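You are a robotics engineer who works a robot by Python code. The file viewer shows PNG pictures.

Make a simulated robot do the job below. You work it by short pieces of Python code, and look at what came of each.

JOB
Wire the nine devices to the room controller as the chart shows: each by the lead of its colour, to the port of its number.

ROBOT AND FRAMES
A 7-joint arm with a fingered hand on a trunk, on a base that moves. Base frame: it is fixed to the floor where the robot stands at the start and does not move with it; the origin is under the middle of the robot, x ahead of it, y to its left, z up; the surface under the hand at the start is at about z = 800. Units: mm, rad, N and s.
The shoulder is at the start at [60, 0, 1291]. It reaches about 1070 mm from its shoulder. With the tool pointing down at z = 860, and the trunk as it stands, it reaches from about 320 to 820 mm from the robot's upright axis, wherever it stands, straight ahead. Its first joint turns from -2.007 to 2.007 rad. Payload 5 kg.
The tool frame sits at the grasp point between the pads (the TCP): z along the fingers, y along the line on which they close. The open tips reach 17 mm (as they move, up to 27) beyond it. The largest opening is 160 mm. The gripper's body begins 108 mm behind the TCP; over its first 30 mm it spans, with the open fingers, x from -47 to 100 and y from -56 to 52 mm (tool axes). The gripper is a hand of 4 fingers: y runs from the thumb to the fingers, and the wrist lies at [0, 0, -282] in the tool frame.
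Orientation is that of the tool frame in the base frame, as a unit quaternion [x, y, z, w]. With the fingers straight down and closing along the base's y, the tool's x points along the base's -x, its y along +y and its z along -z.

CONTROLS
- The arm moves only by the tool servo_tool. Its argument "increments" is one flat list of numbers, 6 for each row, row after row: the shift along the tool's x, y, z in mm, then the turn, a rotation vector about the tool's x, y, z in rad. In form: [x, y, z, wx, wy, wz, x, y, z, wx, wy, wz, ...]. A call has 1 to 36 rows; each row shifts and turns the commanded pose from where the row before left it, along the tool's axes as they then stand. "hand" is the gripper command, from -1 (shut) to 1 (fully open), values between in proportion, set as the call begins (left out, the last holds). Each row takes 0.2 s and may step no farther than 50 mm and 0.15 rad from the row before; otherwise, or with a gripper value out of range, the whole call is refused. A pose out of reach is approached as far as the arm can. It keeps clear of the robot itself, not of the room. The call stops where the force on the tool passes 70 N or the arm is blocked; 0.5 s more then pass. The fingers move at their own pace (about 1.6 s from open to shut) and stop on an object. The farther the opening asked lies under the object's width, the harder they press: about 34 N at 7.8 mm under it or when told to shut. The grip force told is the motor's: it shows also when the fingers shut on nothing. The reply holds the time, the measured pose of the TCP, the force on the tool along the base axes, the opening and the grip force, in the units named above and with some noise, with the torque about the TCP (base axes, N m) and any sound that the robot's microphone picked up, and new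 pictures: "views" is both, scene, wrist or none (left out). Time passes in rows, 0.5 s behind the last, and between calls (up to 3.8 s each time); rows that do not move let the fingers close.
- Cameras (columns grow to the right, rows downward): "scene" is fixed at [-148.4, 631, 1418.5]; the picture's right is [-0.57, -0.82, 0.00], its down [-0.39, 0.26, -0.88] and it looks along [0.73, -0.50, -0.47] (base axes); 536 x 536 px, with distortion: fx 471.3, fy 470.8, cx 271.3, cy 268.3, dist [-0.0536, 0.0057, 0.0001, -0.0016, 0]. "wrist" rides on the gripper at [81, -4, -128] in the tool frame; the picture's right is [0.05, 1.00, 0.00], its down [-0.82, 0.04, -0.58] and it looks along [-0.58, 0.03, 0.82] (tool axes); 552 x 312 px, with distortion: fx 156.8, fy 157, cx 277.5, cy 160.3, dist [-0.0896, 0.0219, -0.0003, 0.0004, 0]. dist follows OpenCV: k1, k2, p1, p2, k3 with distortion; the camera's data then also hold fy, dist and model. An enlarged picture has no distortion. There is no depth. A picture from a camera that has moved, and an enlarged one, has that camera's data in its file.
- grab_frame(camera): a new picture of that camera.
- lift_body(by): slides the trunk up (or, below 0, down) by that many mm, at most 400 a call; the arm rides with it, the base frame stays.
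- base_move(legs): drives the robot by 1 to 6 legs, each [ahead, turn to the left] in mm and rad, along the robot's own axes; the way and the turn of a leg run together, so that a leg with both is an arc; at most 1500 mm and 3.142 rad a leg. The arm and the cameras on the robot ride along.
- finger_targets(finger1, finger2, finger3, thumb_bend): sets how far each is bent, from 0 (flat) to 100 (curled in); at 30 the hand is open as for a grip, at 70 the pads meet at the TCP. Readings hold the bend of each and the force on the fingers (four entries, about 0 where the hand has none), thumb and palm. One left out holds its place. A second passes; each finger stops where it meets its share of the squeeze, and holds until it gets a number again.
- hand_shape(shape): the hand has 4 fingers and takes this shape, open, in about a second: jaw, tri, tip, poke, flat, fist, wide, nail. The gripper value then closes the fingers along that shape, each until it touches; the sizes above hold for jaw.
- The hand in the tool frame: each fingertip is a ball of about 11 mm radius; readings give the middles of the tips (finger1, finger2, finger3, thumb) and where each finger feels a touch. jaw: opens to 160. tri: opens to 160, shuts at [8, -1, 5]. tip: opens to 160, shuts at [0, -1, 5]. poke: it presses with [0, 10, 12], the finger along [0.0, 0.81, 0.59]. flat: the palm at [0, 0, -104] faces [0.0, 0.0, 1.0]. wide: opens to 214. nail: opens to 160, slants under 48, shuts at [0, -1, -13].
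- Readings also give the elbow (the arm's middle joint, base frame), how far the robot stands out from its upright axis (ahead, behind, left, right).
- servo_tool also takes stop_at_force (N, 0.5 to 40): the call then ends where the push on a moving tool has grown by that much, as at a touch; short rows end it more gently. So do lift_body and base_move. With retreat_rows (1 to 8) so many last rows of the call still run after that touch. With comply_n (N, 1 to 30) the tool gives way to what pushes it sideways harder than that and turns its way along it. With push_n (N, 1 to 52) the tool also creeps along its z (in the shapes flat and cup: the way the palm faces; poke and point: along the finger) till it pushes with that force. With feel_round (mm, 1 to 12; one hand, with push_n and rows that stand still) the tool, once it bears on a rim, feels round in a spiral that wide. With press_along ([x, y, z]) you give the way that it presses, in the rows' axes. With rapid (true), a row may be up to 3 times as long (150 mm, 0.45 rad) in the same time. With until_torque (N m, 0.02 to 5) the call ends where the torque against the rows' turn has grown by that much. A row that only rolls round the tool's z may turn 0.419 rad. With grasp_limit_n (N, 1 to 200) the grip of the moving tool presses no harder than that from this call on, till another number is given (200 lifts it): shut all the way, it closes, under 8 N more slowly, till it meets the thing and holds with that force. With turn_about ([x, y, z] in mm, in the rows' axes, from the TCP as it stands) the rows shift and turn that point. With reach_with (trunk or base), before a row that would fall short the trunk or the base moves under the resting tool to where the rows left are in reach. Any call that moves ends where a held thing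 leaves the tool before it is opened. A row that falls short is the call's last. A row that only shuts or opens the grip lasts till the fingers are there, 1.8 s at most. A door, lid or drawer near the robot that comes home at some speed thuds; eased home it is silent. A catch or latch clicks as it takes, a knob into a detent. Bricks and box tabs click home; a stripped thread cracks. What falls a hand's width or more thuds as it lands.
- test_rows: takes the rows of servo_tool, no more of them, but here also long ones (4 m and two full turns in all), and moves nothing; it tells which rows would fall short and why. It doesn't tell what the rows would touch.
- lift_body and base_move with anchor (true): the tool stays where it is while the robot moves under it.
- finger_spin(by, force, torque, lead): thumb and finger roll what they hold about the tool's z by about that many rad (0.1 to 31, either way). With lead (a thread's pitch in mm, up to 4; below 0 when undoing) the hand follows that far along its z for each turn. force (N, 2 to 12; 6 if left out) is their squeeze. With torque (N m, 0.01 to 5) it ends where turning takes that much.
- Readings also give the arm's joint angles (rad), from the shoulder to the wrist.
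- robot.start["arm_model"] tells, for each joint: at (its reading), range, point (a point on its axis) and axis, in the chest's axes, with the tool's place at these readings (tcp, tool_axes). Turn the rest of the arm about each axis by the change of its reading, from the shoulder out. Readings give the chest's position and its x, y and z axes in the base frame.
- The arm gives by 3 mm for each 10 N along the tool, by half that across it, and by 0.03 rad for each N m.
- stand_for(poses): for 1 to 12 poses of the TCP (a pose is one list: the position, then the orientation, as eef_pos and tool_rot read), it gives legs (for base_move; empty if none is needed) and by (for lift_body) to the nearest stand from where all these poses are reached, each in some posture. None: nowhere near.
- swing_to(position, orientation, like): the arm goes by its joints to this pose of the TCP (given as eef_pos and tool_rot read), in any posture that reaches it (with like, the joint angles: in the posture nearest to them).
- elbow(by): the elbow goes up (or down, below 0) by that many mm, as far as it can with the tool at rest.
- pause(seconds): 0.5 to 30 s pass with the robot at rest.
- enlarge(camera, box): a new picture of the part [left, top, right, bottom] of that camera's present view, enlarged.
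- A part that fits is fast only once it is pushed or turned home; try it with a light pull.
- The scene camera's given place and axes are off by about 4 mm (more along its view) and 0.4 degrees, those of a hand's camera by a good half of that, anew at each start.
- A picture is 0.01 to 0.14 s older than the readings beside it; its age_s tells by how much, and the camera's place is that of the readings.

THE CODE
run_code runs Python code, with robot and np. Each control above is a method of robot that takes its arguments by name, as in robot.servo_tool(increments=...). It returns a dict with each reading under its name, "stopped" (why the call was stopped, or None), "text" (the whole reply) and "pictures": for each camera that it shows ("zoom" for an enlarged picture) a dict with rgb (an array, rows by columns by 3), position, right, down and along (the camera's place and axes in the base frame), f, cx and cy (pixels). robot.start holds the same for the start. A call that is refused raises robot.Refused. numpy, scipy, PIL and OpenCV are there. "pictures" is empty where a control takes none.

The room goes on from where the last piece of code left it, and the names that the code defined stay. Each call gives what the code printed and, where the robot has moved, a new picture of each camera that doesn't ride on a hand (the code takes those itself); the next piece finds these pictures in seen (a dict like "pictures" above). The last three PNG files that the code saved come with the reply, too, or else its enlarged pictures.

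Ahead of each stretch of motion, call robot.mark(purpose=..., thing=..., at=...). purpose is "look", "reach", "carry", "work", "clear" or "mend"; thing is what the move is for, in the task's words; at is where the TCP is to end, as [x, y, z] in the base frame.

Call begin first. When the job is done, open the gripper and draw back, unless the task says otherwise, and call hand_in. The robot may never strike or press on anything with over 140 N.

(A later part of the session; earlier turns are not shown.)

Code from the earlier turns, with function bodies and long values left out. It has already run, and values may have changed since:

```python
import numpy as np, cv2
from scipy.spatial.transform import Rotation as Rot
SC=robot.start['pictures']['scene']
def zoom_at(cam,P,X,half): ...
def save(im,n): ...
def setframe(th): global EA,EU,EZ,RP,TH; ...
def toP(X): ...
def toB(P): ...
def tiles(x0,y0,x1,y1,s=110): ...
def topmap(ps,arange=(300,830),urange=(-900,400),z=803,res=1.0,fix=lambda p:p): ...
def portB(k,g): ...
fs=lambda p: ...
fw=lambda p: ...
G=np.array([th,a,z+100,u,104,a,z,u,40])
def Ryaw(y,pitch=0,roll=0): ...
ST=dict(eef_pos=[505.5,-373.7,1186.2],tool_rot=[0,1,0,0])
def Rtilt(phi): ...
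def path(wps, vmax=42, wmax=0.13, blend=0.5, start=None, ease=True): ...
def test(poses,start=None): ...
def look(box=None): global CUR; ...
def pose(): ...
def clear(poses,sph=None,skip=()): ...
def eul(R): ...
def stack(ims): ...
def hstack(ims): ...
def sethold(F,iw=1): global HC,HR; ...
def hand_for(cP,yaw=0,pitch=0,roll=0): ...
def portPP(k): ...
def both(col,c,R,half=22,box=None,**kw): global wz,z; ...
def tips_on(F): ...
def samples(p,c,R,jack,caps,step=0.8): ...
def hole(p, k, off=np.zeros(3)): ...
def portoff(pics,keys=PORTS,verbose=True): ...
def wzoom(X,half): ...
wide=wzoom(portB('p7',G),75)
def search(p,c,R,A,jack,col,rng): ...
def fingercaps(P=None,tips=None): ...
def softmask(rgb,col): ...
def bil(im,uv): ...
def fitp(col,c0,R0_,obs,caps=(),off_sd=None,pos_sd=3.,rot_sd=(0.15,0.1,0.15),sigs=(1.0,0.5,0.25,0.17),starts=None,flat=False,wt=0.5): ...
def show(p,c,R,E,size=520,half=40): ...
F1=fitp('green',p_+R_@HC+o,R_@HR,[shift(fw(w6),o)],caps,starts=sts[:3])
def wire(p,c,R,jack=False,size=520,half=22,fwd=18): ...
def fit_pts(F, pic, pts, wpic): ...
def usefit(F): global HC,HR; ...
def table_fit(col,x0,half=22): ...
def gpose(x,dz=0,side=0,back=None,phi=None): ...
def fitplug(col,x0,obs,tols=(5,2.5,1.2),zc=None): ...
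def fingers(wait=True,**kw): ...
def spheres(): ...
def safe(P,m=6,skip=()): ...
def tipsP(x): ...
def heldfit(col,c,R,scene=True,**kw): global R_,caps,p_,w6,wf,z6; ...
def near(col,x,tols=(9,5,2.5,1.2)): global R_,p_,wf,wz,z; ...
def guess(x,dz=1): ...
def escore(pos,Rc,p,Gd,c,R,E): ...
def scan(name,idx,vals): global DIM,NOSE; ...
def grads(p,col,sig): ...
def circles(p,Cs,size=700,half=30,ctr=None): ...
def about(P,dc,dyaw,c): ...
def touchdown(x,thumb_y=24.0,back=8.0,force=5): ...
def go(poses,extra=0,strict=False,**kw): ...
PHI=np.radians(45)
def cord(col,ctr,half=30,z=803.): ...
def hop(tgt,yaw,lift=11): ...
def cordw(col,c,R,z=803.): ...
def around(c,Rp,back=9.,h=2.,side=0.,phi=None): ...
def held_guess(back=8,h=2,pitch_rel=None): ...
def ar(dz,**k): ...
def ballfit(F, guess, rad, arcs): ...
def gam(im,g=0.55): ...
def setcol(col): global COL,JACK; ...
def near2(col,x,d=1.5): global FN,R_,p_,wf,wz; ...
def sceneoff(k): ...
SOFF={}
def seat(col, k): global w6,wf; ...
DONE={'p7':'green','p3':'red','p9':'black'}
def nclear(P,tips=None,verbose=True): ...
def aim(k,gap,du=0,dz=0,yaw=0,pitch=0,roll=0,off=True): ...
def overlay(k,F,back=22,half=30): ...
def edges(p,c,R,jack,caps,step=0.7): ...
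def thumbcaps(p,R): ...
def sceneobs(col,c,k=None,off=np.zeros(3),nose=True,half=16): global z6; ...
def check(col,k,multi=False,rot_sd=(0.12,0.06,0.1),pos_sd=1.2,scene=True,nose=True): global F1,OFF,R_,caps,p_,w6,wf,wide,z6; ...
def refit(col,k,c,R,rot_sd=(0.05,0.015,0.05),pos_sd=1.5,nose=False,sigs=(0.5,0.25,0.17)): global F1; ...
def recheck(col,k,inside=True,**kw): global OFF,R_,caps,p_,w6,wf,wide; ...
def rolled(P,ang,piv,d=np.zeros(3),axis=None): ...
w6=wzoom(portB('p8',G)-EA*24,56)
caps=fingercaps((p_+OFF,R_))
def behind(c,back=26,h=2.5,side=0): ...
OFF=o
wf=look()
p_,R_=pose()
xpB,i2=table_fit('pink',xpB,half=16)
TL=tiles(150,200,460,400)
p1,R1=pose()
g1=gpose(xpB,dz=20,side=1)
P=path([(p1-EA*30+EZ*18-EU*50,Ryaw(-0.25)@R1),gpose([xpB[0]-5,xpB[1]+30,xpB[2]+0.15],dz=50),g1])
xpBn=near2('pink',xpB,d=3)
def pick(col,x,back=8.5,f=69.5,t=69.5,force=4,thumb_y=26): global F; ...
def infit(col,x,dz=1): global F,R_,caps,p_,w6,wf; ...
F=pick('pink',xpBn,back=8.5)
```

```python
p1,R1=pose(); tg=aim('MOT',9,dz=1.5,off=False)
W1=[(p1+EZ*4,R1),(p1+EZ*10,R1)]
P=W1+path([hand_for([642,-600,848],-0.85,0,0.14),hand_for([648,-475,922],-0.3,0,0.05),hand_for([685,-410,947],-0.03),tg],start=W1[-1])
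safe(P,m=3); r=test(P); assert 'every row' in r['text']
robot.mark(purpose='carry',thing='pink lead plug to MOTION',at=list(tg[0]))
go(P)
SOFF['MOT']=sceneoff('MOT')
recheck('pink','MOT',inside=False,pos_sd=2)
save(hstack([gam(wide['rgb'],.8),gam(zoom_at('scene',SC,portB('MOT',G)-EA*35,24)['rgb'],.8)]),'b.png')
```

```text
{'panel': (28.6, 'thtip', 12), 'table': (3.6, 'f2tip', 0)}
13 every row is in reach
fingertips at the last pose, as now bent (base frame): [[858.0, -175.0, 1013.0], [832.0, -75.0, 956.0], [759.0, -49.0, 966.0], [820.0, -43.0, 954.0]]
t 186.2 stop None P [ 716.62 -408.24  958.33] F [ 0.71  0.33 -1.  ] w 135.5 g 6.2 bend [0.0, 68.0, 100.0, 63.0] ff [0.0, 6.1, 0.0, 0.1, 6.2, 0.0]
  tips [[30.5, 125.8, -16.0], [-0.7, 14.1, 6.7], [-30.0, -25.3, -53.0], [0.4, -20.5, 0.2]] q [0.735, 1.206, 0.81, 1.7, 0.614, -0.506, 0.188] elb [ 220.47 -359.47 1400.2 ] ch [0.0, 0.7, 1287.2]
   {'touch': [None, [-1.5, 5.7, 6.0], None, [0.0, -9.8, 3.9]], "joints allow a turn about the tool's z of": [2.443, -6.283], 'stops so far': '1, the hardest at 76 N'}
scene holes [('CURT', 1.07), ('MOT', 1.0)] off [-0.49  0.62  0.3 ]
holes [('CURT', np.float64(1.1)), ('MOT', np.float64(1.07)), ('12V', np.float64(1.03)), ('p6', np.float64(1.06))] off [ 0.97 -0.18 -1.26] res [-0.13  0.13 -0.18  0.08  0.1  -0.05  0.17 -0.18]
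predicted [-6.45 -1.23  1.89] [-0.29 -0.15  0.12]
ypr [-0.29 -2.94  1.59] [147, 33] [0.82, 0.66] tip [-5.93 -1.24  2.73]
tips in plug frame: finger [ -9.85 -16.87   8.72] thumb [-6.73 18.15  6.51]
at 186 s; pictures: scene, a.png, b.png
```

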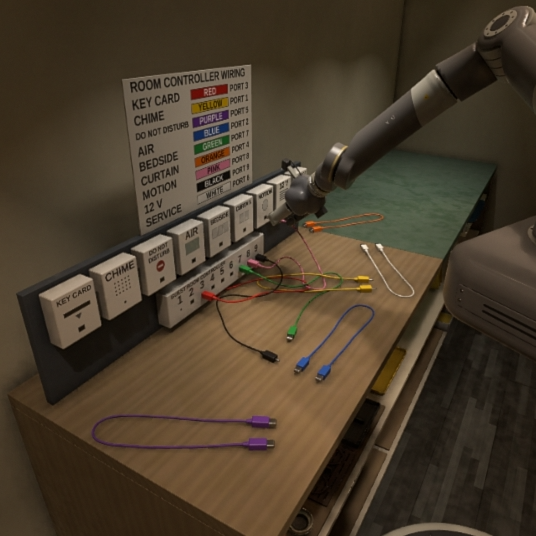

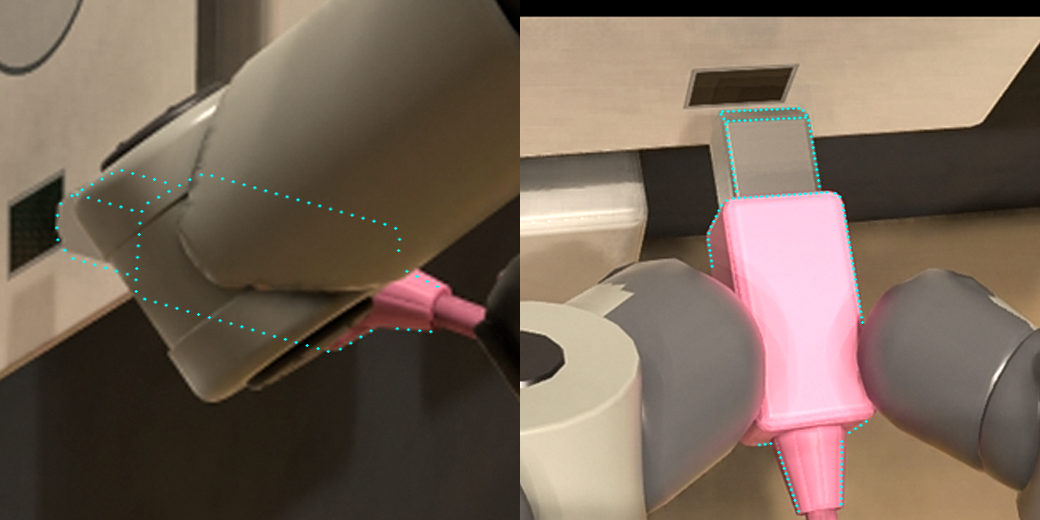

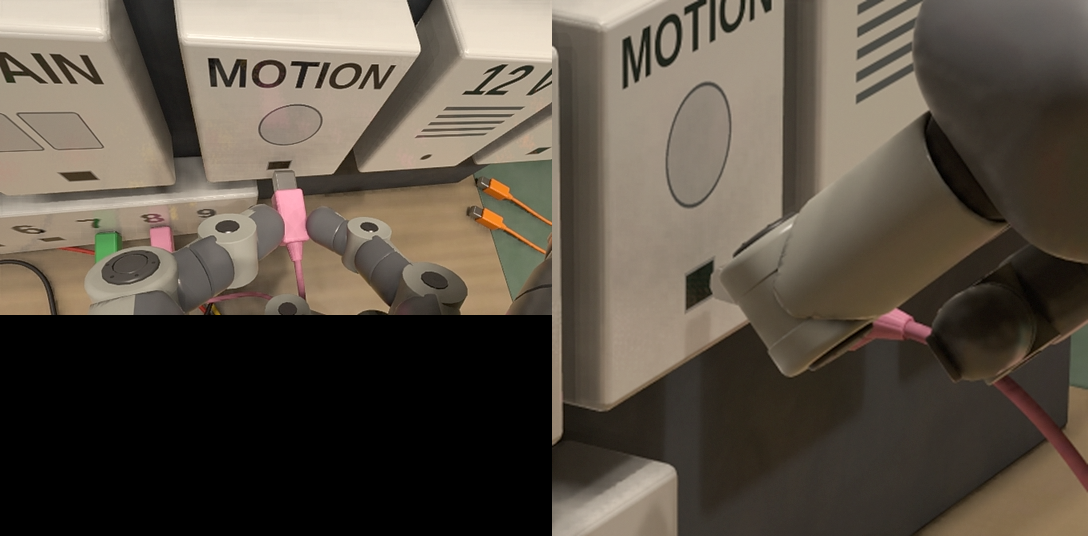

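```python
usefit(F1)
go([aim('MOT',4,du=-.3,dz=.8),aim('MOT',2.5),aim('MOT',1.5)],stop_at_force=3)
recheck('pink','MOT',inside=True,nose=True)
```

```text
t 187.2 stop None P [ 721.59 -406.44  956.75] F [ 0.01 -0.45  0.2 ] w 135.5 g 5.7 bend [0.0, 68.0, 100.0, 63.0] ff [0.0, 6.0, 0.0, 0.0, 6.1, 0.2]
  tips [[30.5, 125.8, -16.0], [-0.7, 14.1, 6.7], [-30.0, -25.3, -53.0], [0.4, -20.5, 0.2]] q [0.658, 1.161, 0.744, 1.674, 0.7, -0.483, 0.148] elb [ 241.94 -343.93 1416.8 ] ch [-0.1, 1.2, 1287.2]
   {'touch': [None, [-2.0, 5.5, 6.1], None, [-0.2, -10.9, 3.5]], "joints allow a turn about the tool's z of": [2.967, -6.283], 'stops so far': '1, the hardest at 76 N'}
holes [('CURT', np.float64(1.07)), ('12V', np.float64(0.99)), ('p6', np.float64(1.07))] off [ 1.53  0.2  -0.6 ] res [ 0.01  0.02  0.02  0.21 -0.02 -0.36]
predicted [-0.87  0.96 -0.1 ] [ 0.19 -0.22 -0.07]
ypr [ 0.46 -1.5   0.22] [146, 72] [0.84, 0.61] tip [-0.96  1.14  0.78]
tips in plug frame: finger [ -9.66 -16.83   8.77] thumb [-6.42 18.16  6.31]
at 187 s; pictures: scene, a.png
```

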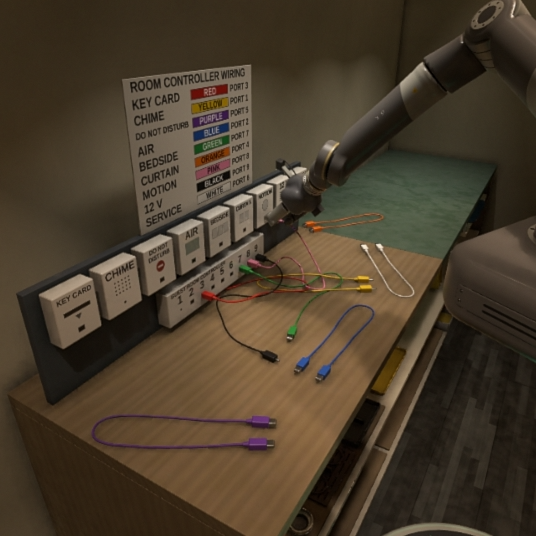

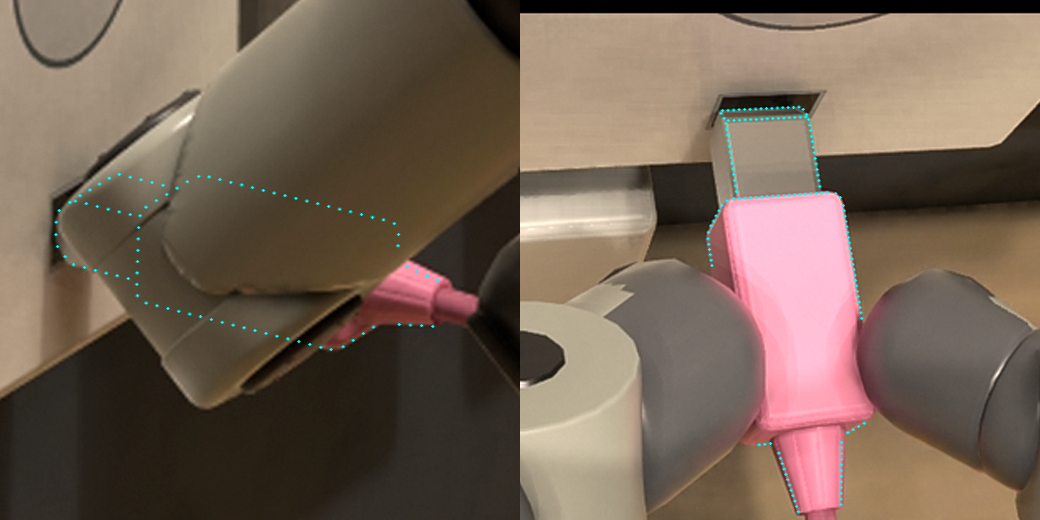

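```python
usefit(F1)
robot.mark(purpose='work',thing='pink lead plug into MOTION',at=list(aim('MOT',-12.8)[0]))
go([aim('MOT',g,du=-0.1) for g in (0.9,0.5,-1,-2.5,-4,-5.5)],stop_at_force=4)
recheck('pink','MOT',inside=True)
```

```text
t 188.8 stop None P [ 728.   -408.48  957.89] F [-4.    0.67  0.1 ] w 135.2 g 7.0 bend [0.0, 68.0, 100.0, 63.0] ff [0.1, 7.0, 0.0, 0.1, 7.2, 0.0]
  tips [[30.5, 125.8, -16.0], [-0.7, 14.1, 6.7], [-30.0, -25.3, -53.0], [0.4, -20.5, 0.2]] q [0.6, 1.138, 0.695, 1.641, 0.782, -0.459, 0.106] elb [ 256.38 -326.86 1422.8 ] ch [-1.2, -0.1, 1288.0]
   {'touch': [None, [-2.1, 5.9, 5.3], None, [0.0, -9.6, 3.9]], "joints allow a turn about the tool's z of": [3.316, -6.283], 'stops so far': '1, the hardest at 76 N'}
holes [('CURT', np.float64(1.07)), ('12V', np.float64(0.86)), ('SERV', np.float64(1.0)), ('p6', np.float64(1.0))] off [ 0.89  0.66 -0.68] res [ 0.11 -0.05  0.06  0.08 -0.02  0.19 -0.19 -0.33]
predicted [ 4.54 -0.88  0.74] [-0.09  0.11 -0.13]
ypr [1.03 0.89 0.09] [105, 45] [0.94, 0.72] tip [ 3.76 -0.24  0.56]
tips in plug frame: finger [ -9.33 -16.71   8.51] thumb [-5.37 18.2   5.97]
at 189 s; pictures: scene, a.png
```

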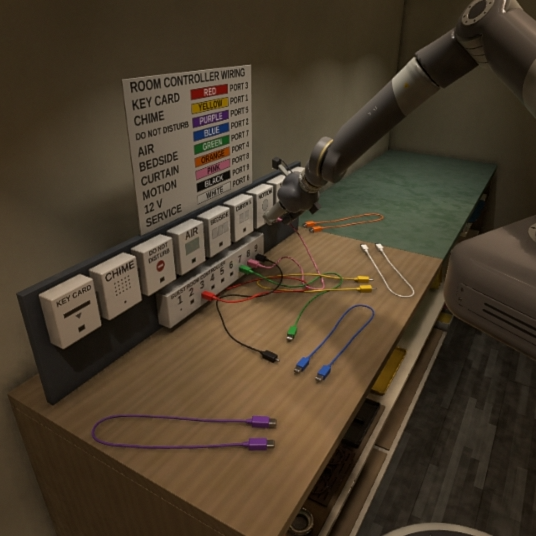

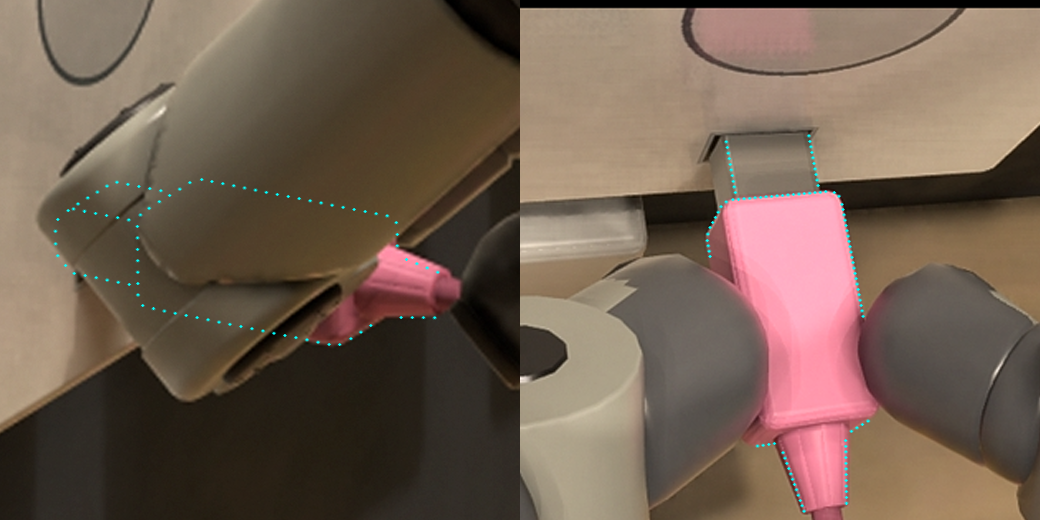

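```python
fingers(finger2=73,thumb_bend=73,wait=False)
recheck('pink','MOT',inside=True)
```

```text
t 189.7 stop None P [ 727.96 -404.84  958.98] F [-5.2   4.22  1.3 ] w 132.5 g 11.4 bend [0.0, 68.0, 100.0, 69.0] ff [0.0, 8.8, 0.0, 0.1, 12.6, 0.0]
  tips [[30.5, 125.8, -16.0], [-0.3, 13.7, 5.9], [-30.0, -25.3, -53.0], [-0.3, -16.9, 5.5]] q [0.602, 1.134, 0.696, 1.646, 0.78, -0.457, 0.106] elb [ 256.87 -328.64 1425.5 ] ch [-1.6, 0.4, 1288.0]
   {'mean force': [-5.08, 0.61, 0.94], 'touch': [None, [-4.9, 8.6, 10.0], None, [-0.1, -7.5, 8.8]], 'stops so far': '1, the hardest at 76 N'}
holes [('CURT', np.float64(1.08)), ('12V', np.float64(0.9)), ('p6', np.float64(1.04))] off [ 0.88  0.11 -0.76] res [-0.01  0.01  0.02  0.47 -0.01 -0.24]
predicted [4.49 2.49 1.8 ] [ 0.3   0.04 -0.08]
ypr [ 2.08 -2.84  0.59] [96, 48] [0.98, 0.67] tip [ 5.88 -0.37  0.35]
tips in plug frame: finger [-10.98 -11.97  13.07] thumb [-4.75 17.11  5.86]
at 190 s; pictures: scene, a.png
```

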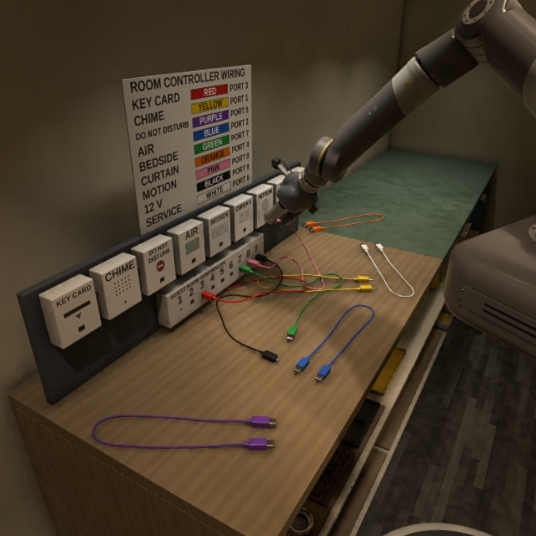

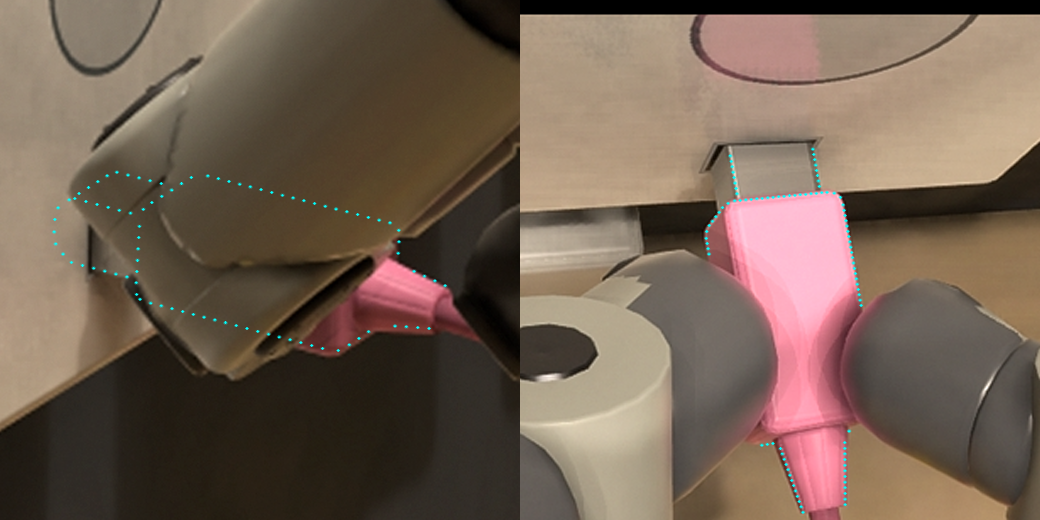

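```python
cF=F1['c'].copy(); RF=F1['R'].copy()
fingers(finger2=64.5,thumb_bend=64,wait=False)
HC=(cF-OFF-pose()[0])@pose()[1]; HR=pose()[1].T@RF
recheck('pink','MOT',inside=True,rot_sd=(0.1,0.06,0.08),pos_sd=2)
def regrip_pose(c,back=10,h=0.5,yaw=-4,roll=-2,side=0,phi=None):
    Rn=Ryaw(np.radians(yaw),0,np.radians(roll))@Rtilt(PHI if phi is None else phi); t=np.array(ST['fingertips']); mid=(t[1]+t[3])/2+[0,1,0]
    return c-EA*back+EZ*h+EU*side-Rn@mid,Rn
tg=regrip_pose(F1['c']-OFF); P=path([tg],vmax=6,wmax=0.06); safe(P,m=3); print(len(P),toP(tg[0]-pose()[0]))
```

```text
t 190.8 stop None P [ 729.58 -409.28  957.61] F [-0.73  0.56 -0.5 ] w 141.2 g 0.1 bend [0.0, 64.0, 100.0, 63.0] ff [0.0, 0.1, 0.1, 0.0, 0.1, 0.0]
  tips [[30.5, 125.8, -16.0], [-0.3, 23.5, 5.8], [-30.0, -25.3, -53.0], [0.8, -26.4, 3.6]] q [0.599, 1.138, 0.695, 1.639, 0.784, -0.459, 0.106] elb [ 256.15 -326.2  1421.1 ] ch [-0.8, 0.1, 1288.0]
   {'mean force': [-1.22, 0.38, 0.47], 'stops so far': '1, the hardest at 76 N'}
holes [('CURT', np.float64(1.07)), ('12V', np.float64(0.86)), ('SERV', np.float64(1.01)), ('p6', np.float64(1.0))] off [ 0.85  1.71 -0.31] res [ 0.07 -0.    0.12  0.01 -0.05  0.16 -0.13 -0.2 ]
predicted [5.86 1.23 0.8 ] [ 2.08 -2.84  0.59]
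ypr [ 5.16 -6.17 -1.09] [154, 75] [0.94, 0.85] tip [ 5.53 -0.1   0.08]
tips in plug frame: finger [-11.83 -22.68  16.57] thumb [ 0.53 24.8   7.13]
{'panel': (12.0, 'thtip', 0)}
6 [ -2.99  -0.77 -10.91]
at 191 s; pictures: scene, a.png
```

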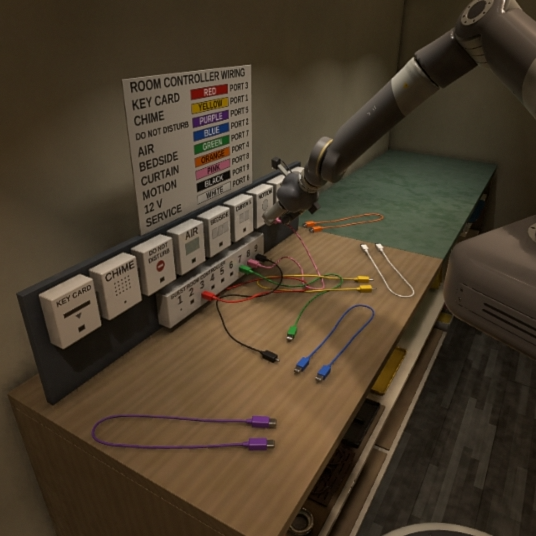

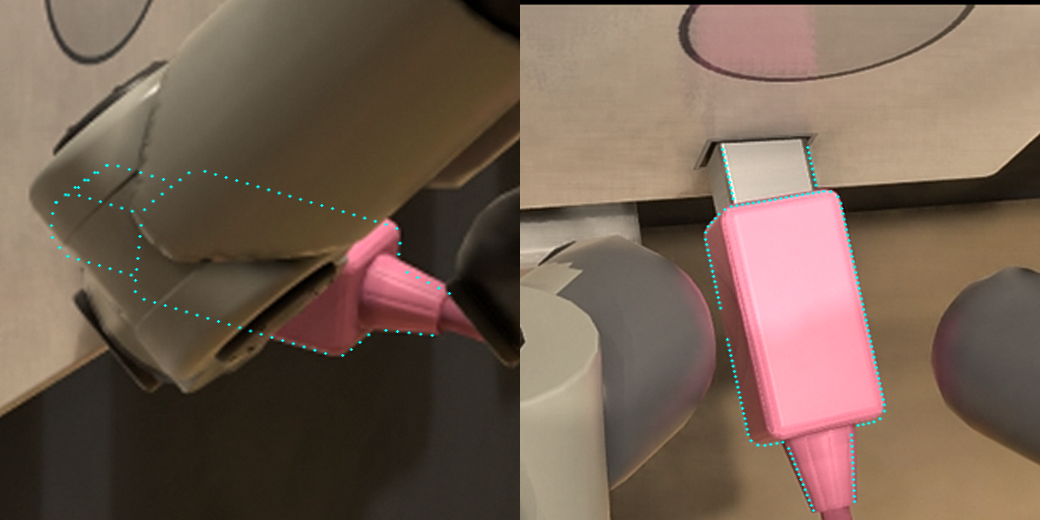

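```python
cF=F1['c'].copy(); RF=F1['R'].copy()
tg=regrip_pose(cF-OFF-RF[:,0]*9,back=0,h=0.5,yaw=-2,roll=-2); P=path([tg],vmax=6,wmax=0.06); go(safe(P,m=3))
fingers(finger2=73,thumb_bend=73,wait=False)
HC=(cF-OFF-pose()[0])@pose()[1]; HR=pose()[1].T@RF
recheck('pink','MOT',inside=True,rot_sd=(0.1,0.06,0.08),pos_sd=2)
```

```text
{'panel': (12.0, 'thtip', 0)}
t 192.4 stop None P [ 726.87 -409.72  946.88] F [ 0.15 -0.62  1.3 ] w 140.4 g 0.1 bend [0.0, 64.0, 100.0, 64.0] ff [0.1, 0.1, 0.0, 0.0, 0.0, 0.0]
  tips [[30.5, 125.8, -16.0], [-0.3, 23.5, 5.8], [-30.0, -25.3, -53.0], [0.5, -25.1, 4.8]] q [0.663, 1.175, 0.658, 1.524, 0.658, -0.01, -0.052] elb [ 239.81 -346.58 1408.9 ] ch [-0.8, 0.3, 1288.0]
   {"joints allow a turn about the tool's z of": [4.014, -6.283], 'stops so far': '1, the hardest at 76 N'}
t 193.5 stop None P [ 725.8  -406.96  946.17] F [-1.56  3.5   1.8 ] w 127.7 g 17.0 bend [0.0, 64.0, 100.0, 70.0] ff [0.0, 14.6, 0.0, 0.1, 19.3, 0.0]
  tips [[30.5, 125.8, -16.0], [-0.5, 21.8, 6.9], [-30.0, -25.3, -53.0], [-0.2, -11.9, 4.3]] q [0.665, 1.175, 0.661, 1.529, 0.656, -0.012, -0.054] elb [ 239.81 -346.58 1408.9 ] ch [-1.4, 0.4, 1288.0]
   {'mean force': [-2.05, 1.55, 0.66], 'touch': [None, [-1.2, 13.8, 6.4], None, [1.1, -2.5, 6.1]], 'stops so far': '1, the hardest at 76 N'}
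holes [('CURT', np.float64(1.06)), ('12V', np.float64(1.05))] off [ 1.56  0.93 -0.58] res [ 0.    0.02 -0.   -0.02]
predicted [ 6.24 -0.88 -0.19] [ 5.16 -6.17 -1.09]
ypr [10.56 -6.64  0.58] [112, 58] [0.98, 0.86] tip [5.15 0.63 0.39]
tips in plug frame: finger [-13.04 -15.95  -0.03] thumb [-7.34 17.37 -0.17]
at 194 s; pictures: scene, a.png
```

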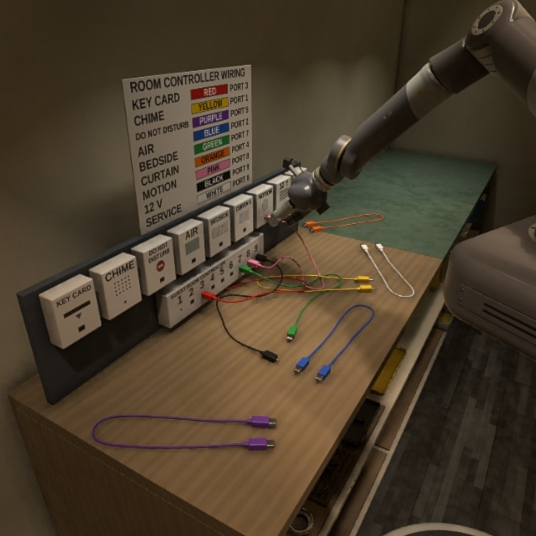

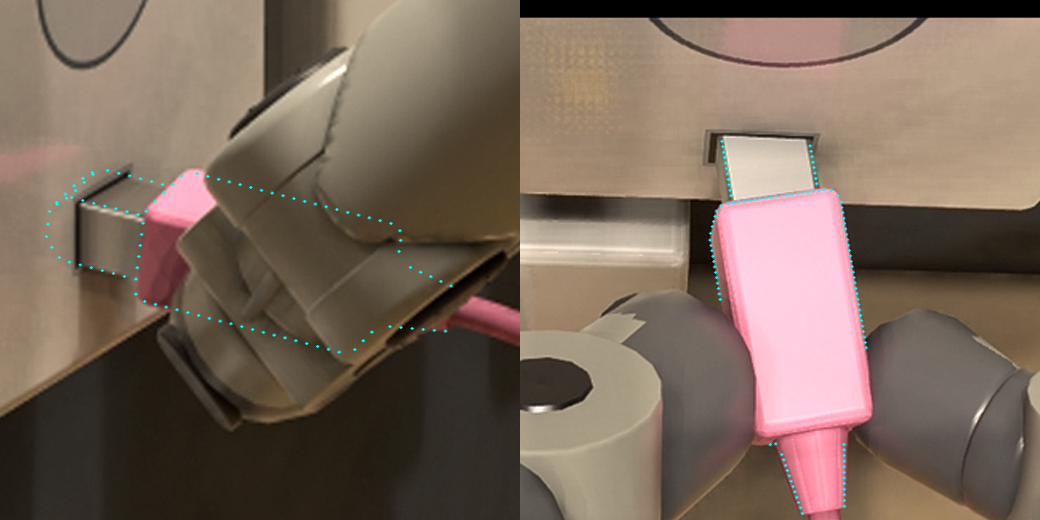

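```python
p1,R1=pose()
go([(p1+(EU*8.5+EZ*3.6)*k_+EA*d,R1) for k_,d in((.3,0),(.6,.3),(.85,.8),(1,1.6))],stop_at_force=10)
cg=toB(portPP('MOT')+[5.8,0,0])-EA*27.8; HC=(cg-OFF-pose()[0])@pose()[1]; HR=pose()[1].T@Ryaw(0.02,-0.02,0)
recheck('pink','MOT',inside=True,rot_sd=(0.1,0.06,0.08),pos_sd=2,sigs=(2,1.0,0.5,0.25,0.17))
```

```text
t 194.8 stop None P [ 726.   -402.54  949.17] F [-4.89 -1.46 -2.4 ] w 126.2 g 15.5 bend [0.0, 63.0, 100.0, 70.0] ff [0.0, 15.6, 0.0, 0.1, 14.7, 0.0]
  tips [[30.5, 125.8, -16.0], [0.1, 22.5, 8.2], [-30.0, -25.3, -53.0], [-0.3, -10.1, 3.6]] q [0.658, 1.164, 0.663, 1.545, 0.668, -0.037, -0.04] elb [ 241.15 -340.91 1415.6 ] ch [-1.0, -0.3, 1288.0]
   {'touch': [None, [-1.1, 16.0, 5.6], None, [-0.3, 0.4, 5.4]], "joints allow a turn about the tool's z of": [4.014, -6.283], 'stops so far': '1, the hardest at 76 N'}
holes [('CURT', np.float64(1.07)), ('12V', np.float64(1.01))] off [ 1.81 -0.13 -1.19] res [ 0.   -0.02 -0.    0.01]
predicted [ 6.04 -0.51 -0.05] [ 1.15 -1.15 -0.  ]
ypr [ 7.33 -2.09  3.13] [104, 46] [0.99, 0.81] tip [ 5.59  0.2  -0.25]
tips in plug frame: finger [-10.34 -15.41  -0.1 ] thumb [-8.3  17.45 -0.21]
at 195 s; pictures: scene, a.png
```

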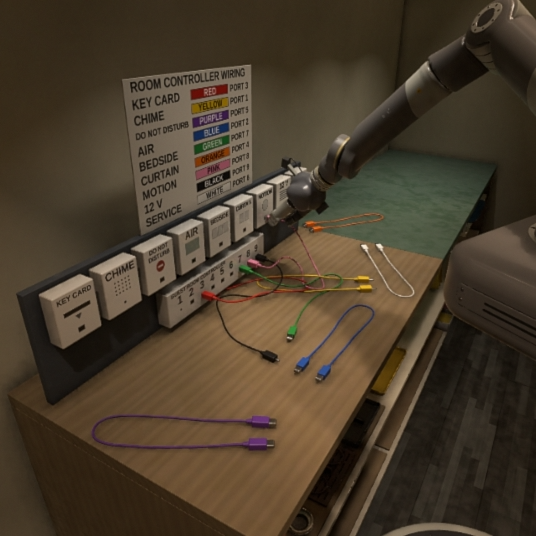

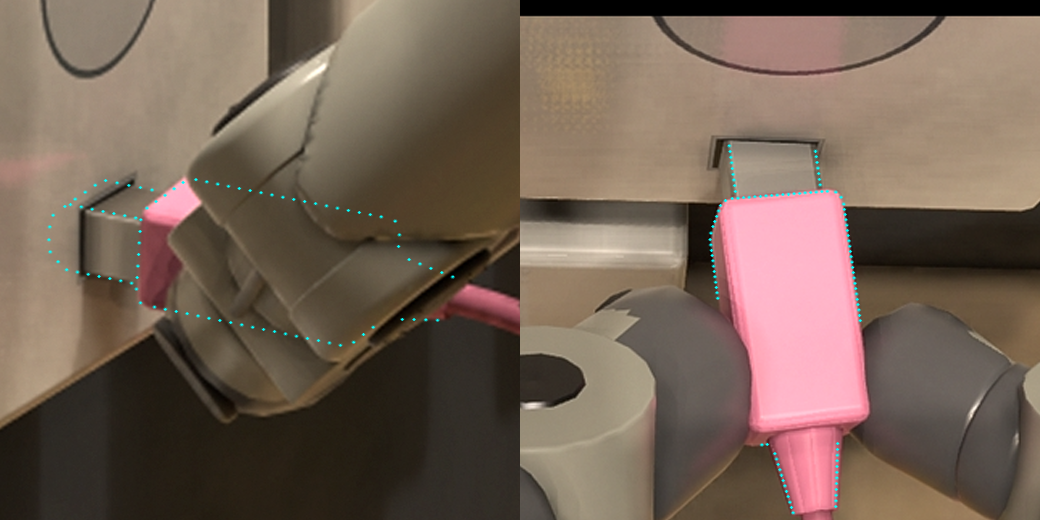

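```python
p1,R1=pose(); piv=portB('MOT',G)+EA*3-OFF
go([rolled((p1,R1),-a_,piv,EA*d+EZ*min(d*.2,.5),axis=EZ) for a_,d in((2.2,.3),(4.4,1),(6,2.5),(6.5,4.5),(6.5,6.5),(6.5,8.5),(6.5,10),(6.5,11.5))],extra=1,stop_at_force=15)
cg=toB(portPP('MOT')+[12,0,0])-EA*27.8; HC=(cg-OFF-pose()[0])@pose()[1]; HR=pose()[1].T@Ryaw(0.01,-0.0,0)
recheck('pink','MOT',inside=True,rot_sd=(0.1,0.04,0.06),pos_sd=2,sigs=(2,1.0,0.5,0.25,0.17))
```

```text
t 197.0 stop None P [ 733.06 -397.59  948.46] F [-16.82   1.84  -0.6 ] w 124.1 g 17.6 bend [0.0, 63.0, 100.0, 71.0] ff [0.0, 16.7, 0.0, 0.1, 18.3, 0.0]
  tips [[30.5, 125.8, -16.0], [0.5, 24.7, 7.9], [-30.0, -25.3, -53.0], [-0.1, -8.5, 2.7]] q [0.632, 1.164, 0.684, 1.571, 0.756, -0.183, 0.049] elb [ 253.67 -337.08 1414.9 ] ch [-1.9, -0.0, 1288.2]
   {'touch': [None, [-1.3, 16.7, 6.7], None, [1.3, 1.3, 4.2]], "joints allow a turn about the tool's z of": [3.84, -6.283], 'stops so far': '1, the hardest at 76 N'}
holes [('CURT', np.float64(1.06)), ('12V', np.float64(0.93)), ('p6', np.float64(0.99))] off [ 1.59  0.54 -0.17] res [-0.1   0.03  0.02  0.12  0.06 -0.33]
predicted [11.78  0.94  1.02] [0.57 0.   0.  ]
ypr [ 1.25 -0.49  3.3 ] [91, 31] [1.09, 0.6] tip [ 8.79 -0.05  1.  ]
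tips in plug frame: finger [ -7.6  -16.17  -1.54] thumb [-5.86 17.39 -1.36]
at 197 s; pictures: scene, a.png
```

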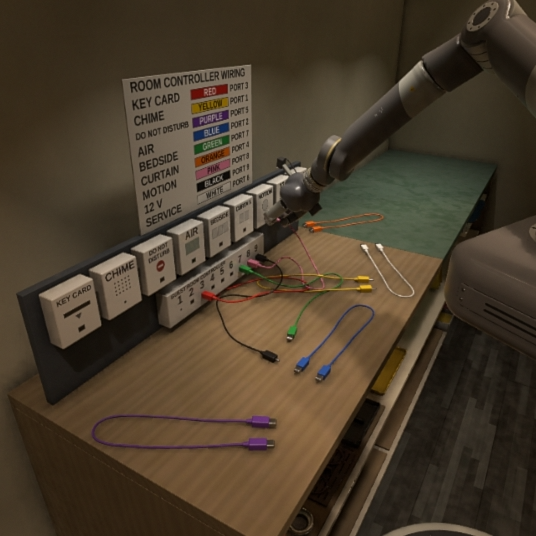

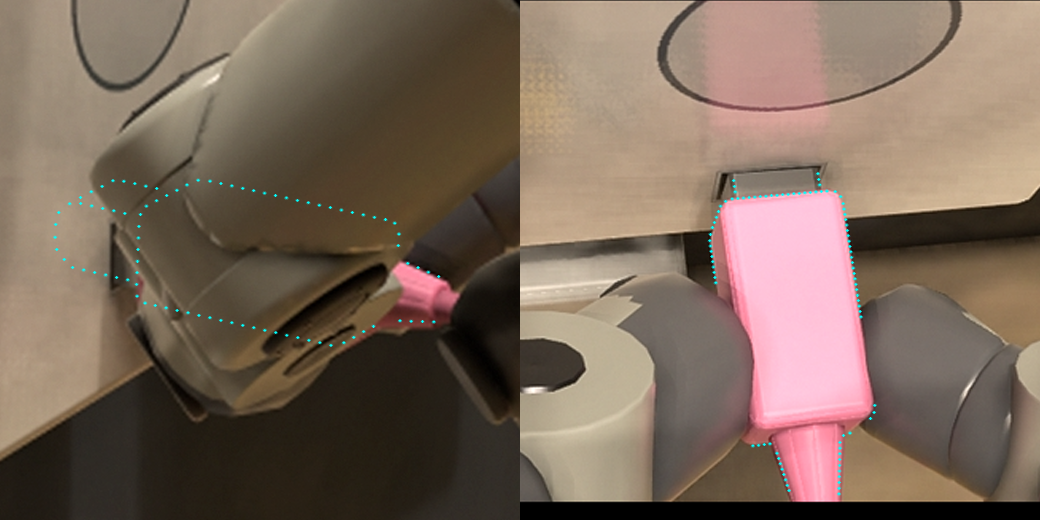

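```python
fingers(finger2=85,wait=False)
p1,R1=pose()
go([(p1+EA*d,R1) for d in (1.3,2.6,3.8)],extra=1,stop_at_force=10)
cg=toB(portPP('MOT')+[11.5,0,0])-EA*27.8; HC=(cg-OFF-pose()[0])@pose()[1]; HR=pose()[1].T@Ryaw(0.01,-0.0,0.03)
recheck('pink','MOT',inside=True,rot_sd=(0.1,0.04,0.06),pos_sd=2,sigs=(2,1.0,0.5,0.25,0.17))
```

```text
t 197.9 stop None P [ 736.91 -394.5   948.57] F [-8.87  2.52 -1.  ] w 120.9 g 14.0 bend [0.0, 61.0, 100.0, 72.0] ff [0.1, 13.0, 0.0, 0.0, 15.9, 0.0]
  tips [[30.5, 125.8, -16.0], [-0.2, 27.2, 8.5], [-30.0, -25.3, -53.0], [0.0, -5.4, 2.3]] q [0.628, 1.166, 0.686, 1.566, 0.754, -0.182, 0.047] elb [ 250.89 -338.76 1412.5 ] ch [-1.1, -0.7, 1289.0]
   {'mean force': [-10.99, -2.86, -0.69], 'touch': [None, [-1.4, 19.6, 7.6], None, [0.9, 4.1, 3.3]], 'stops so far': '1, the hardest at 76 N'}
t 198.9 stop None P [ 738.7  -395.22  948.43] F [-13.85   3.21  -0.9 ] w 120.9 g 15.1 bend [0.0, 61.0, 100.0, 72.0] ff [0.1, 13.5, 0.1, 0.1, 17.2, 0.1]
  tips [[30.5, 125.8, -16.0], [-0.2, 27.2, 8.5], [-30.0, -25.3, -53.0], [-0.6, -5.0, 1.8]] q [0.616, 1.166, 0.677, 1.559, 0.761, -0.178, 0.049] elb [ 253.82 -333.95 1410.9 ] ch [-1.9, -0.4, 1289.0]
   {'touch': [None, [-0.6, 20.0, 7.4], None, [1.5, 4.3, 2.7]], "joints allow a turn about the tool's z of": [3.84, -6.283], 'stops so far': '1, the hardest at 76 N'}
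holes [('CURT', np.float64(1.06)), ('12V', np.float64(0.87)), ('p6', np.float64(0.94))] off [ 1.28  0.31 -0.12] res [-0.23 -0.    0.02  0.17  0.11 -0.19]
predicted [11.19  0.05  0.05] [0.57 0.   1.72]
ypr [2.27 1.97 3.14] [90, 41] [1.06, 0.63] tip [10.96 -0.06 -0.64]
tips in plug frame: finger [ -5.04 -16.    -2.22] thumb [-3.96 16.83 -0.59]
at 199 s; pictures: scene, a.png
```

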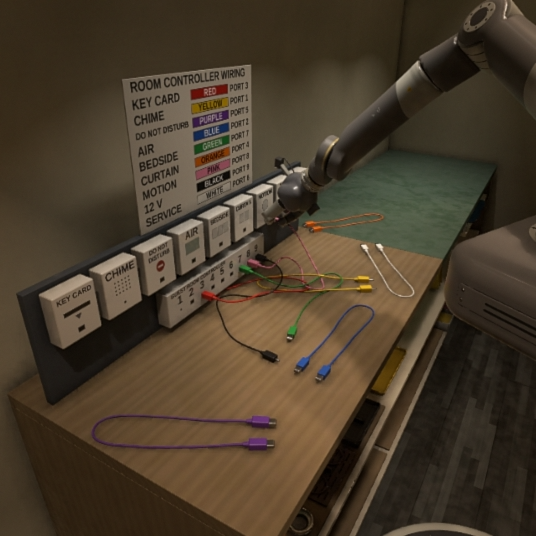

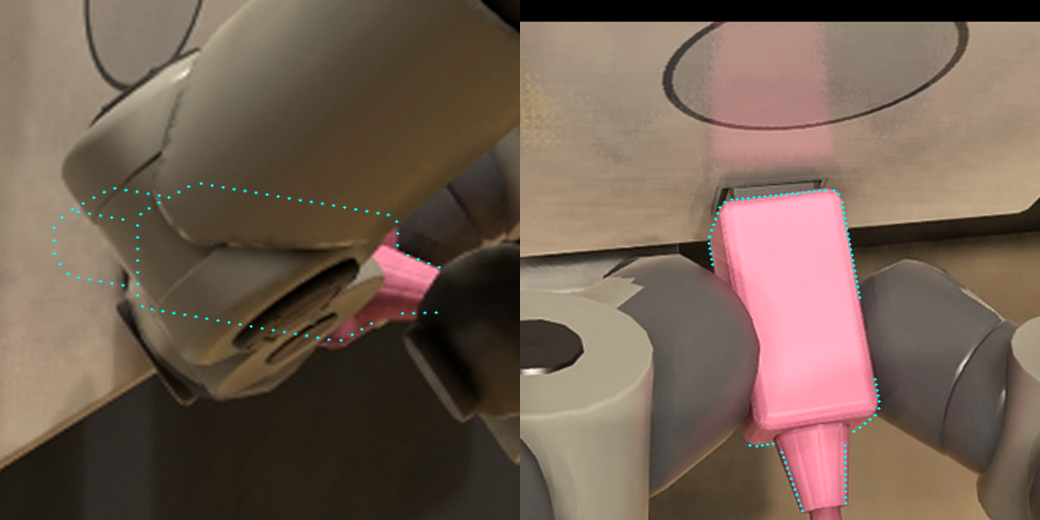

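```python
p1,R1=pose()
go([(p1+EA*d+EU*u_,R1) for d,u_ in ((.6,1),(1.6,1.8),(2.6,2),(3.4,2))],extra=2,stop_at_force=10)
cg=toB(portPP('MOT')+[12.5,0,0])-EA*27.8; HC=(cg-OFF-pose()[0])@pose()[1]; HR=pose()[1].T@Ryaw(0.01,-0.0,0.03)
recheck('pink','MOT',inside=True,rot_sd=(0.1,0.04,0.06),pos_sd=2,sigs=(2,1.0,0.5,0.25,0.17))
```

```text
t 200.3 stop None P [ 740.52 -394.23  948.61] F [-14.09   1.77  -1.4 ] w 120.3 g 14.8 bend [0.0, 61.0, 100.0, 73.0] ff [0.0, 13.6, 0.0, 0.0, 16.4, 0.0]
  tips [[30.5, 125.8, -16.0], [-0.1, 28.4, 8.0], [-30.0, -25.3, -53.0], [-0.6, -5.0, 1.8]] q [0.609, 1.166, 0.672, 1.552, 0.766, -0.176, 0.051] elb [ 255.97 -334.07 1413.7 ] ch [-1.8, -0.5, 1289.0]
   {'mean force': [-14.07, -4.23, -1.2], 'touch': [None, [-1.2, 20.2, 7.8], None, [0.3, 5.4, 3.3]], "joints allow a turn about the tool's z of": [3.84, -6.283], 'heard': 'snap', 'stops so far': '1, the hardest at 76 N'}
holes [('CURT', np.float64(1.08)), ('12V', np.float64(0.87)), ('p6', np.float64(0.92))] off [ 1.63 -0.16 -0.33] res [ 0.14 -0.01  0.02  0.3  -0.22 -0.3 ]
predicted [12.85 -0.19 -0.2 ] [0.57 0.   1.72]
ypr [1.57 3.8  4.79] [67, 43] [0.94, 0.83] tip [12.41 -0.52 -2.63]
tips in plug frame: finger [ -4.68 -16.5   -0.34] thumb [-3.53 17.45 -0.14]
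at 200 s; pictures: scene, a.png
```

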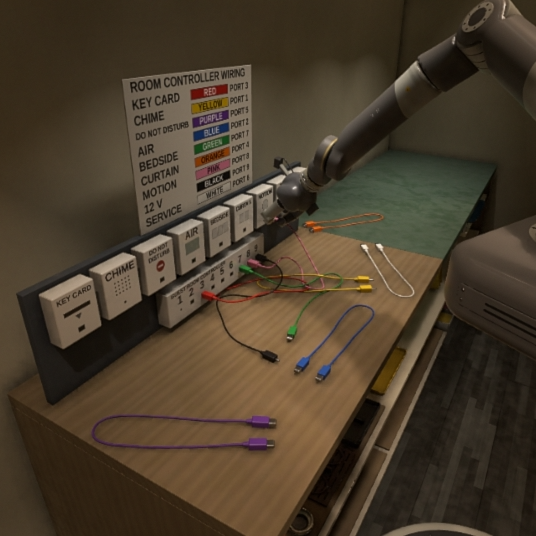

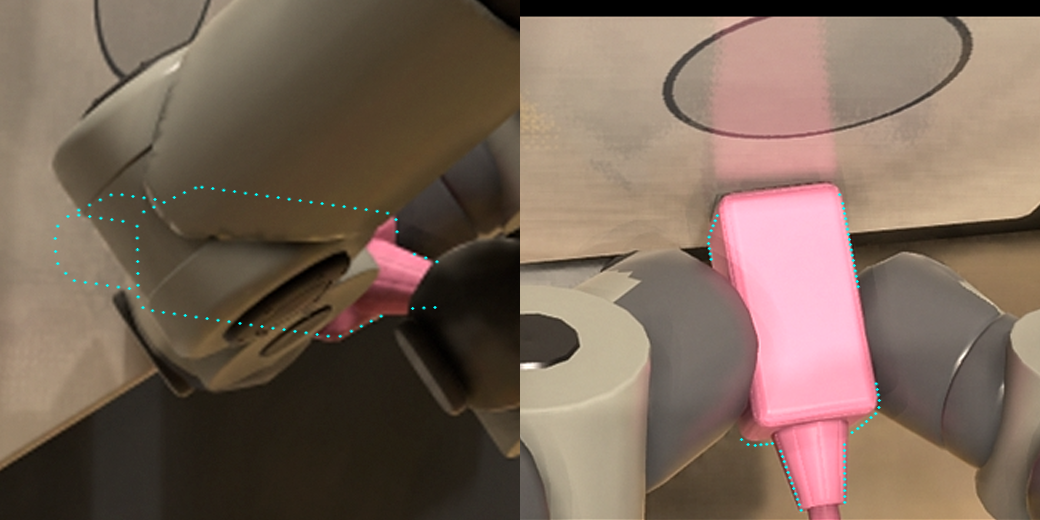

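```python
p1,R1=pose()
robot.mark(purpose='work',thing='light pull on pink plug in MOTION',at=list(p1-EA*4))
go([(p1-EA*d,R1) for d in (3.5,7,9.5)],extra=2)
wf=look(); save(hstack([gam(wzoom(portB('MOT',G)-EA*20,50)['rgb'],.8),gam(zoom_at('scene',SC,portB('MOT',G)-EA*25,16)['rgb'],.8)]),'a.png')
setcol('black')
xb2,i2=table_fit('black',(530,-40,-3.08),half=20); save(i2,'b.png')
for ph in (45,35,30):
    for dy in (0,0.2):
        g=gpose([xb2[0],xb2[1],xb2[2]+dy],phi=np.radians(ph)); print(ph,dy,end=' '); clear([g],spheres())
        print(robot.stand_for(poses=[list(g[0])+list(Rot.from_matrix(g[1]).as_quat())])['text'][:300])
```

```text
t 201.4 stop None P [ 739.71 -394.16  948.5 ] F [ 1.42  0.44 -1.9 ] w 120.9 g 12.2 bend [0.0, 61.0, 100.0, 72.0] ff [0.1, 13.0, 0.1, 0.0, 12.3, 0.1]
  tips [[30.5, 125.8, -16.0], [-0.4, 26.9, 8.0], [-30.0, -25.3, -53.0], [-0.6, -5.0, 1.8]] q [0.63, 1.169, 0.691, 1.566, 0.749, -0.183, 0.051] elb [ 248.62 -337.24 1410.4 ] ch [-0.4, 0.3, 1289.1]
   {'mean force': [1.67, 0.1, -1.72], 'touch': [None, [-0.6, 18.9, 6.5], None, [1.2, 5.2, 2.7]], "joints allow a turn about the tool's z of": [3.84, -6.283], 'stops so far': '1, the hardest at 76 N'}
black [528.49 -36.52  -3.26] n [460] rms 0.38
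45 0 {'panel': (-30.5, 'wr3', 0), 'board': (-0.5, 'wr3', 0), 'wall': (11.5, 'wr3', 0), 'table': (-1.1, 'f2tip', 0)}
legs: []
by: -200.0
45 0.2 {'panel': (-31.2, 'wr3', 0), 'board': (-1.2, 'wr3', 0), 'wall': (10.8, 'wr3', 0), 'table': (-1.1, 'f2tip', 0)}
legs: []
by: -200.0
35 0 {'panel': (9.1, 'wr3', 0), 'board': (37.5, 'wr3', 0), 'table': (-1.4, 'f2tip', 0)}
legs: []
by: -200.0
35 0.2 {'panel': (8.7, 'wr3', 0), 'board': (37.0, 'wr3', 0), 'table': (-1.4, 'f2tip', 0)}
legs: []
by: -200.0
30 0 {'panel': (33.0, 'wr3', 0), 'table': (-1.5, 'f2tip', 0)}
legs: []
by: -200.0
30 0.2 {'panel': (32.6, 'wr3', 0), 'table': (-1.5, 'f2tip', 0)}
legs: []
by: -200.0
at 201 s; pictures: scene, a.png, b.png
```

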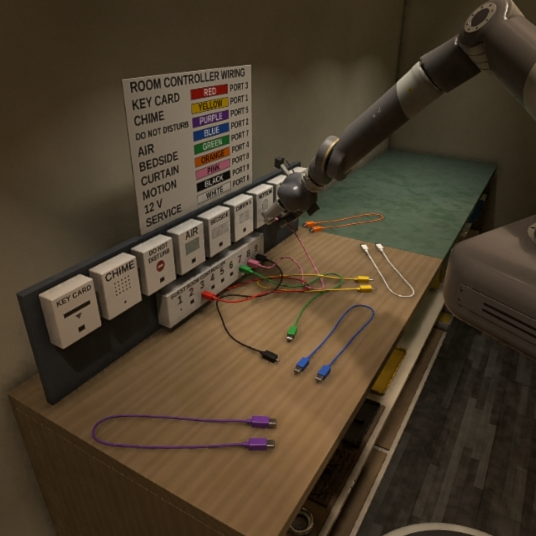

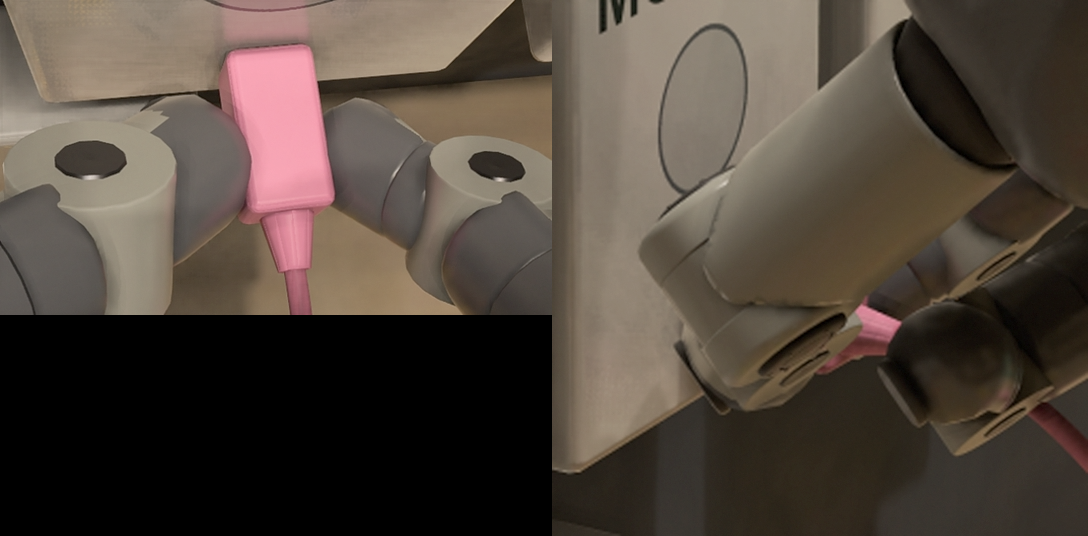

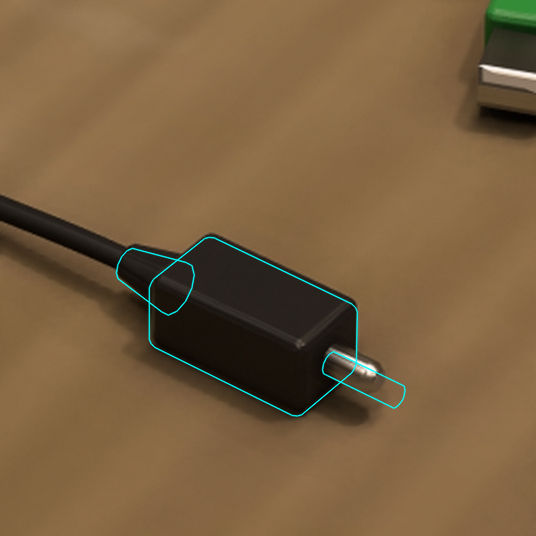

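```python
p1,R1=pose()
r=go([(p1-EA*d,R1) for d in (1.2,2.2)],extra=2)
wf=look(); save(hstack([gam(wzoom(portB('MOT',G)-EA*20,50)['rgb'],.8),gam(zoom_at('scene',SC,portB('MOT',G)-EA*25,16)['rgb'],.8)]),'a.png')
assert toP(r['mean force'])[0]>2.5
DONE['MOT']='pink'
p1,R1=pose()
robot.mark(purpose='clear',thing='pink plug in MOTION',at=list(p1-EA*60+EZ*30))
fingers(finger2=62,thumb_bend=64,wait=False)
p1,R1=pose()
go(path([(p1-EA*10+EZ*12,R1),(p1-EA*60+EZ*45,R1)],vmax=30))
TL=tiles(150,200,460,400)
save(topmap(TL,(330,830),(-850,130),res=0.9,fix=fs),'b.png')
```

```text
t 202.3 stop None P [ 739.59 -394.42  949.7 ] F [ 7.09 -1.13 -1.6 ] w 121.1 g 11.6 bend [0.0, 61.0, 100.0, 72.0] ff [0.0, 12.0, 0.0, 0.0, 11.2, 0.0]
  tips [[30.5, 125.8, -16.0], [-0.4, 26.9, 8.0], [-30.0, -25.3, -53.0], [0.1, -5.8, 2.3]] q [0.635, 1.169, 0.696, 1.569, 0.744, -0.185, 0.049] elb [ 249.13 -339.92 1412.3 ] ch [-0.1, 0.5, 1289.1]
   {'mean force': [6.92, 2.77, -2.1], 'touch': [None, [0.5, 19.7, 7.0], None, [1.0, 4.7, 2.1]], "joints allow a turn about the tool's z of": [3.84, -6.283], 'stops so far': '1, the hardest at 76 N'}
t 203.6 stop None P [ 736.38 -395.17  949.21] F [-0.81 -1.5   0.4 ] w 140.5 g 0.1 bend [0.0, 62.0, 100.0, 64.0] ff [0.0, 1.0, 0.1, 0.0, 0.0, 0.0]
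  tips [[30.5, 125.8, -16.0], [0.1, 26.3, 5.2], [-30.0, -25.3, -53.0], [-0.1, -25.2, 3.1]] q [0.641, 1.169, 0.698, 1.576, 0.742, -0.19, 0.052] elb [ 246.98 -341.44 1411.  ] ch [-0.4, 0.3, 1288.8]
   {'mean force': [1.59, 0.29, -0.37], 'touch': [None, [-0.4, 18.4, 4.8], None, None], 'stops so far': '1, the hardest at 76 N'}
t 204.9 stop None P [ 677.53 -393.66  993.63] F [ 0.15 -0.85 -0.1 ] w 140.5 g 0.1 bend [0.0, 62.0, 100.0, 64.0] ff [0.0, 0.0, 0.0, 0.0, 0.0, 0.0]
  tips [[30.5, 125.8, -16.0], [-0.2, 25.7, 6.1], [-30.0, -25.3, -53.0], [-0.1, -25.2, 3.1]] q [0.81, 1.047, 0.785, 1.791, 0.702, -0.222, 0.08] elb [ 192.58 -351.09 1460.  ] ch [-0.6, 0.4, 1288.8]
   {"joints allow a turn about the tool's z of": [3.84, -6.283], 'stops so far': '1, the hardest at 76 N'}
at 205 s; pictures: scene, a.png, b.png
```

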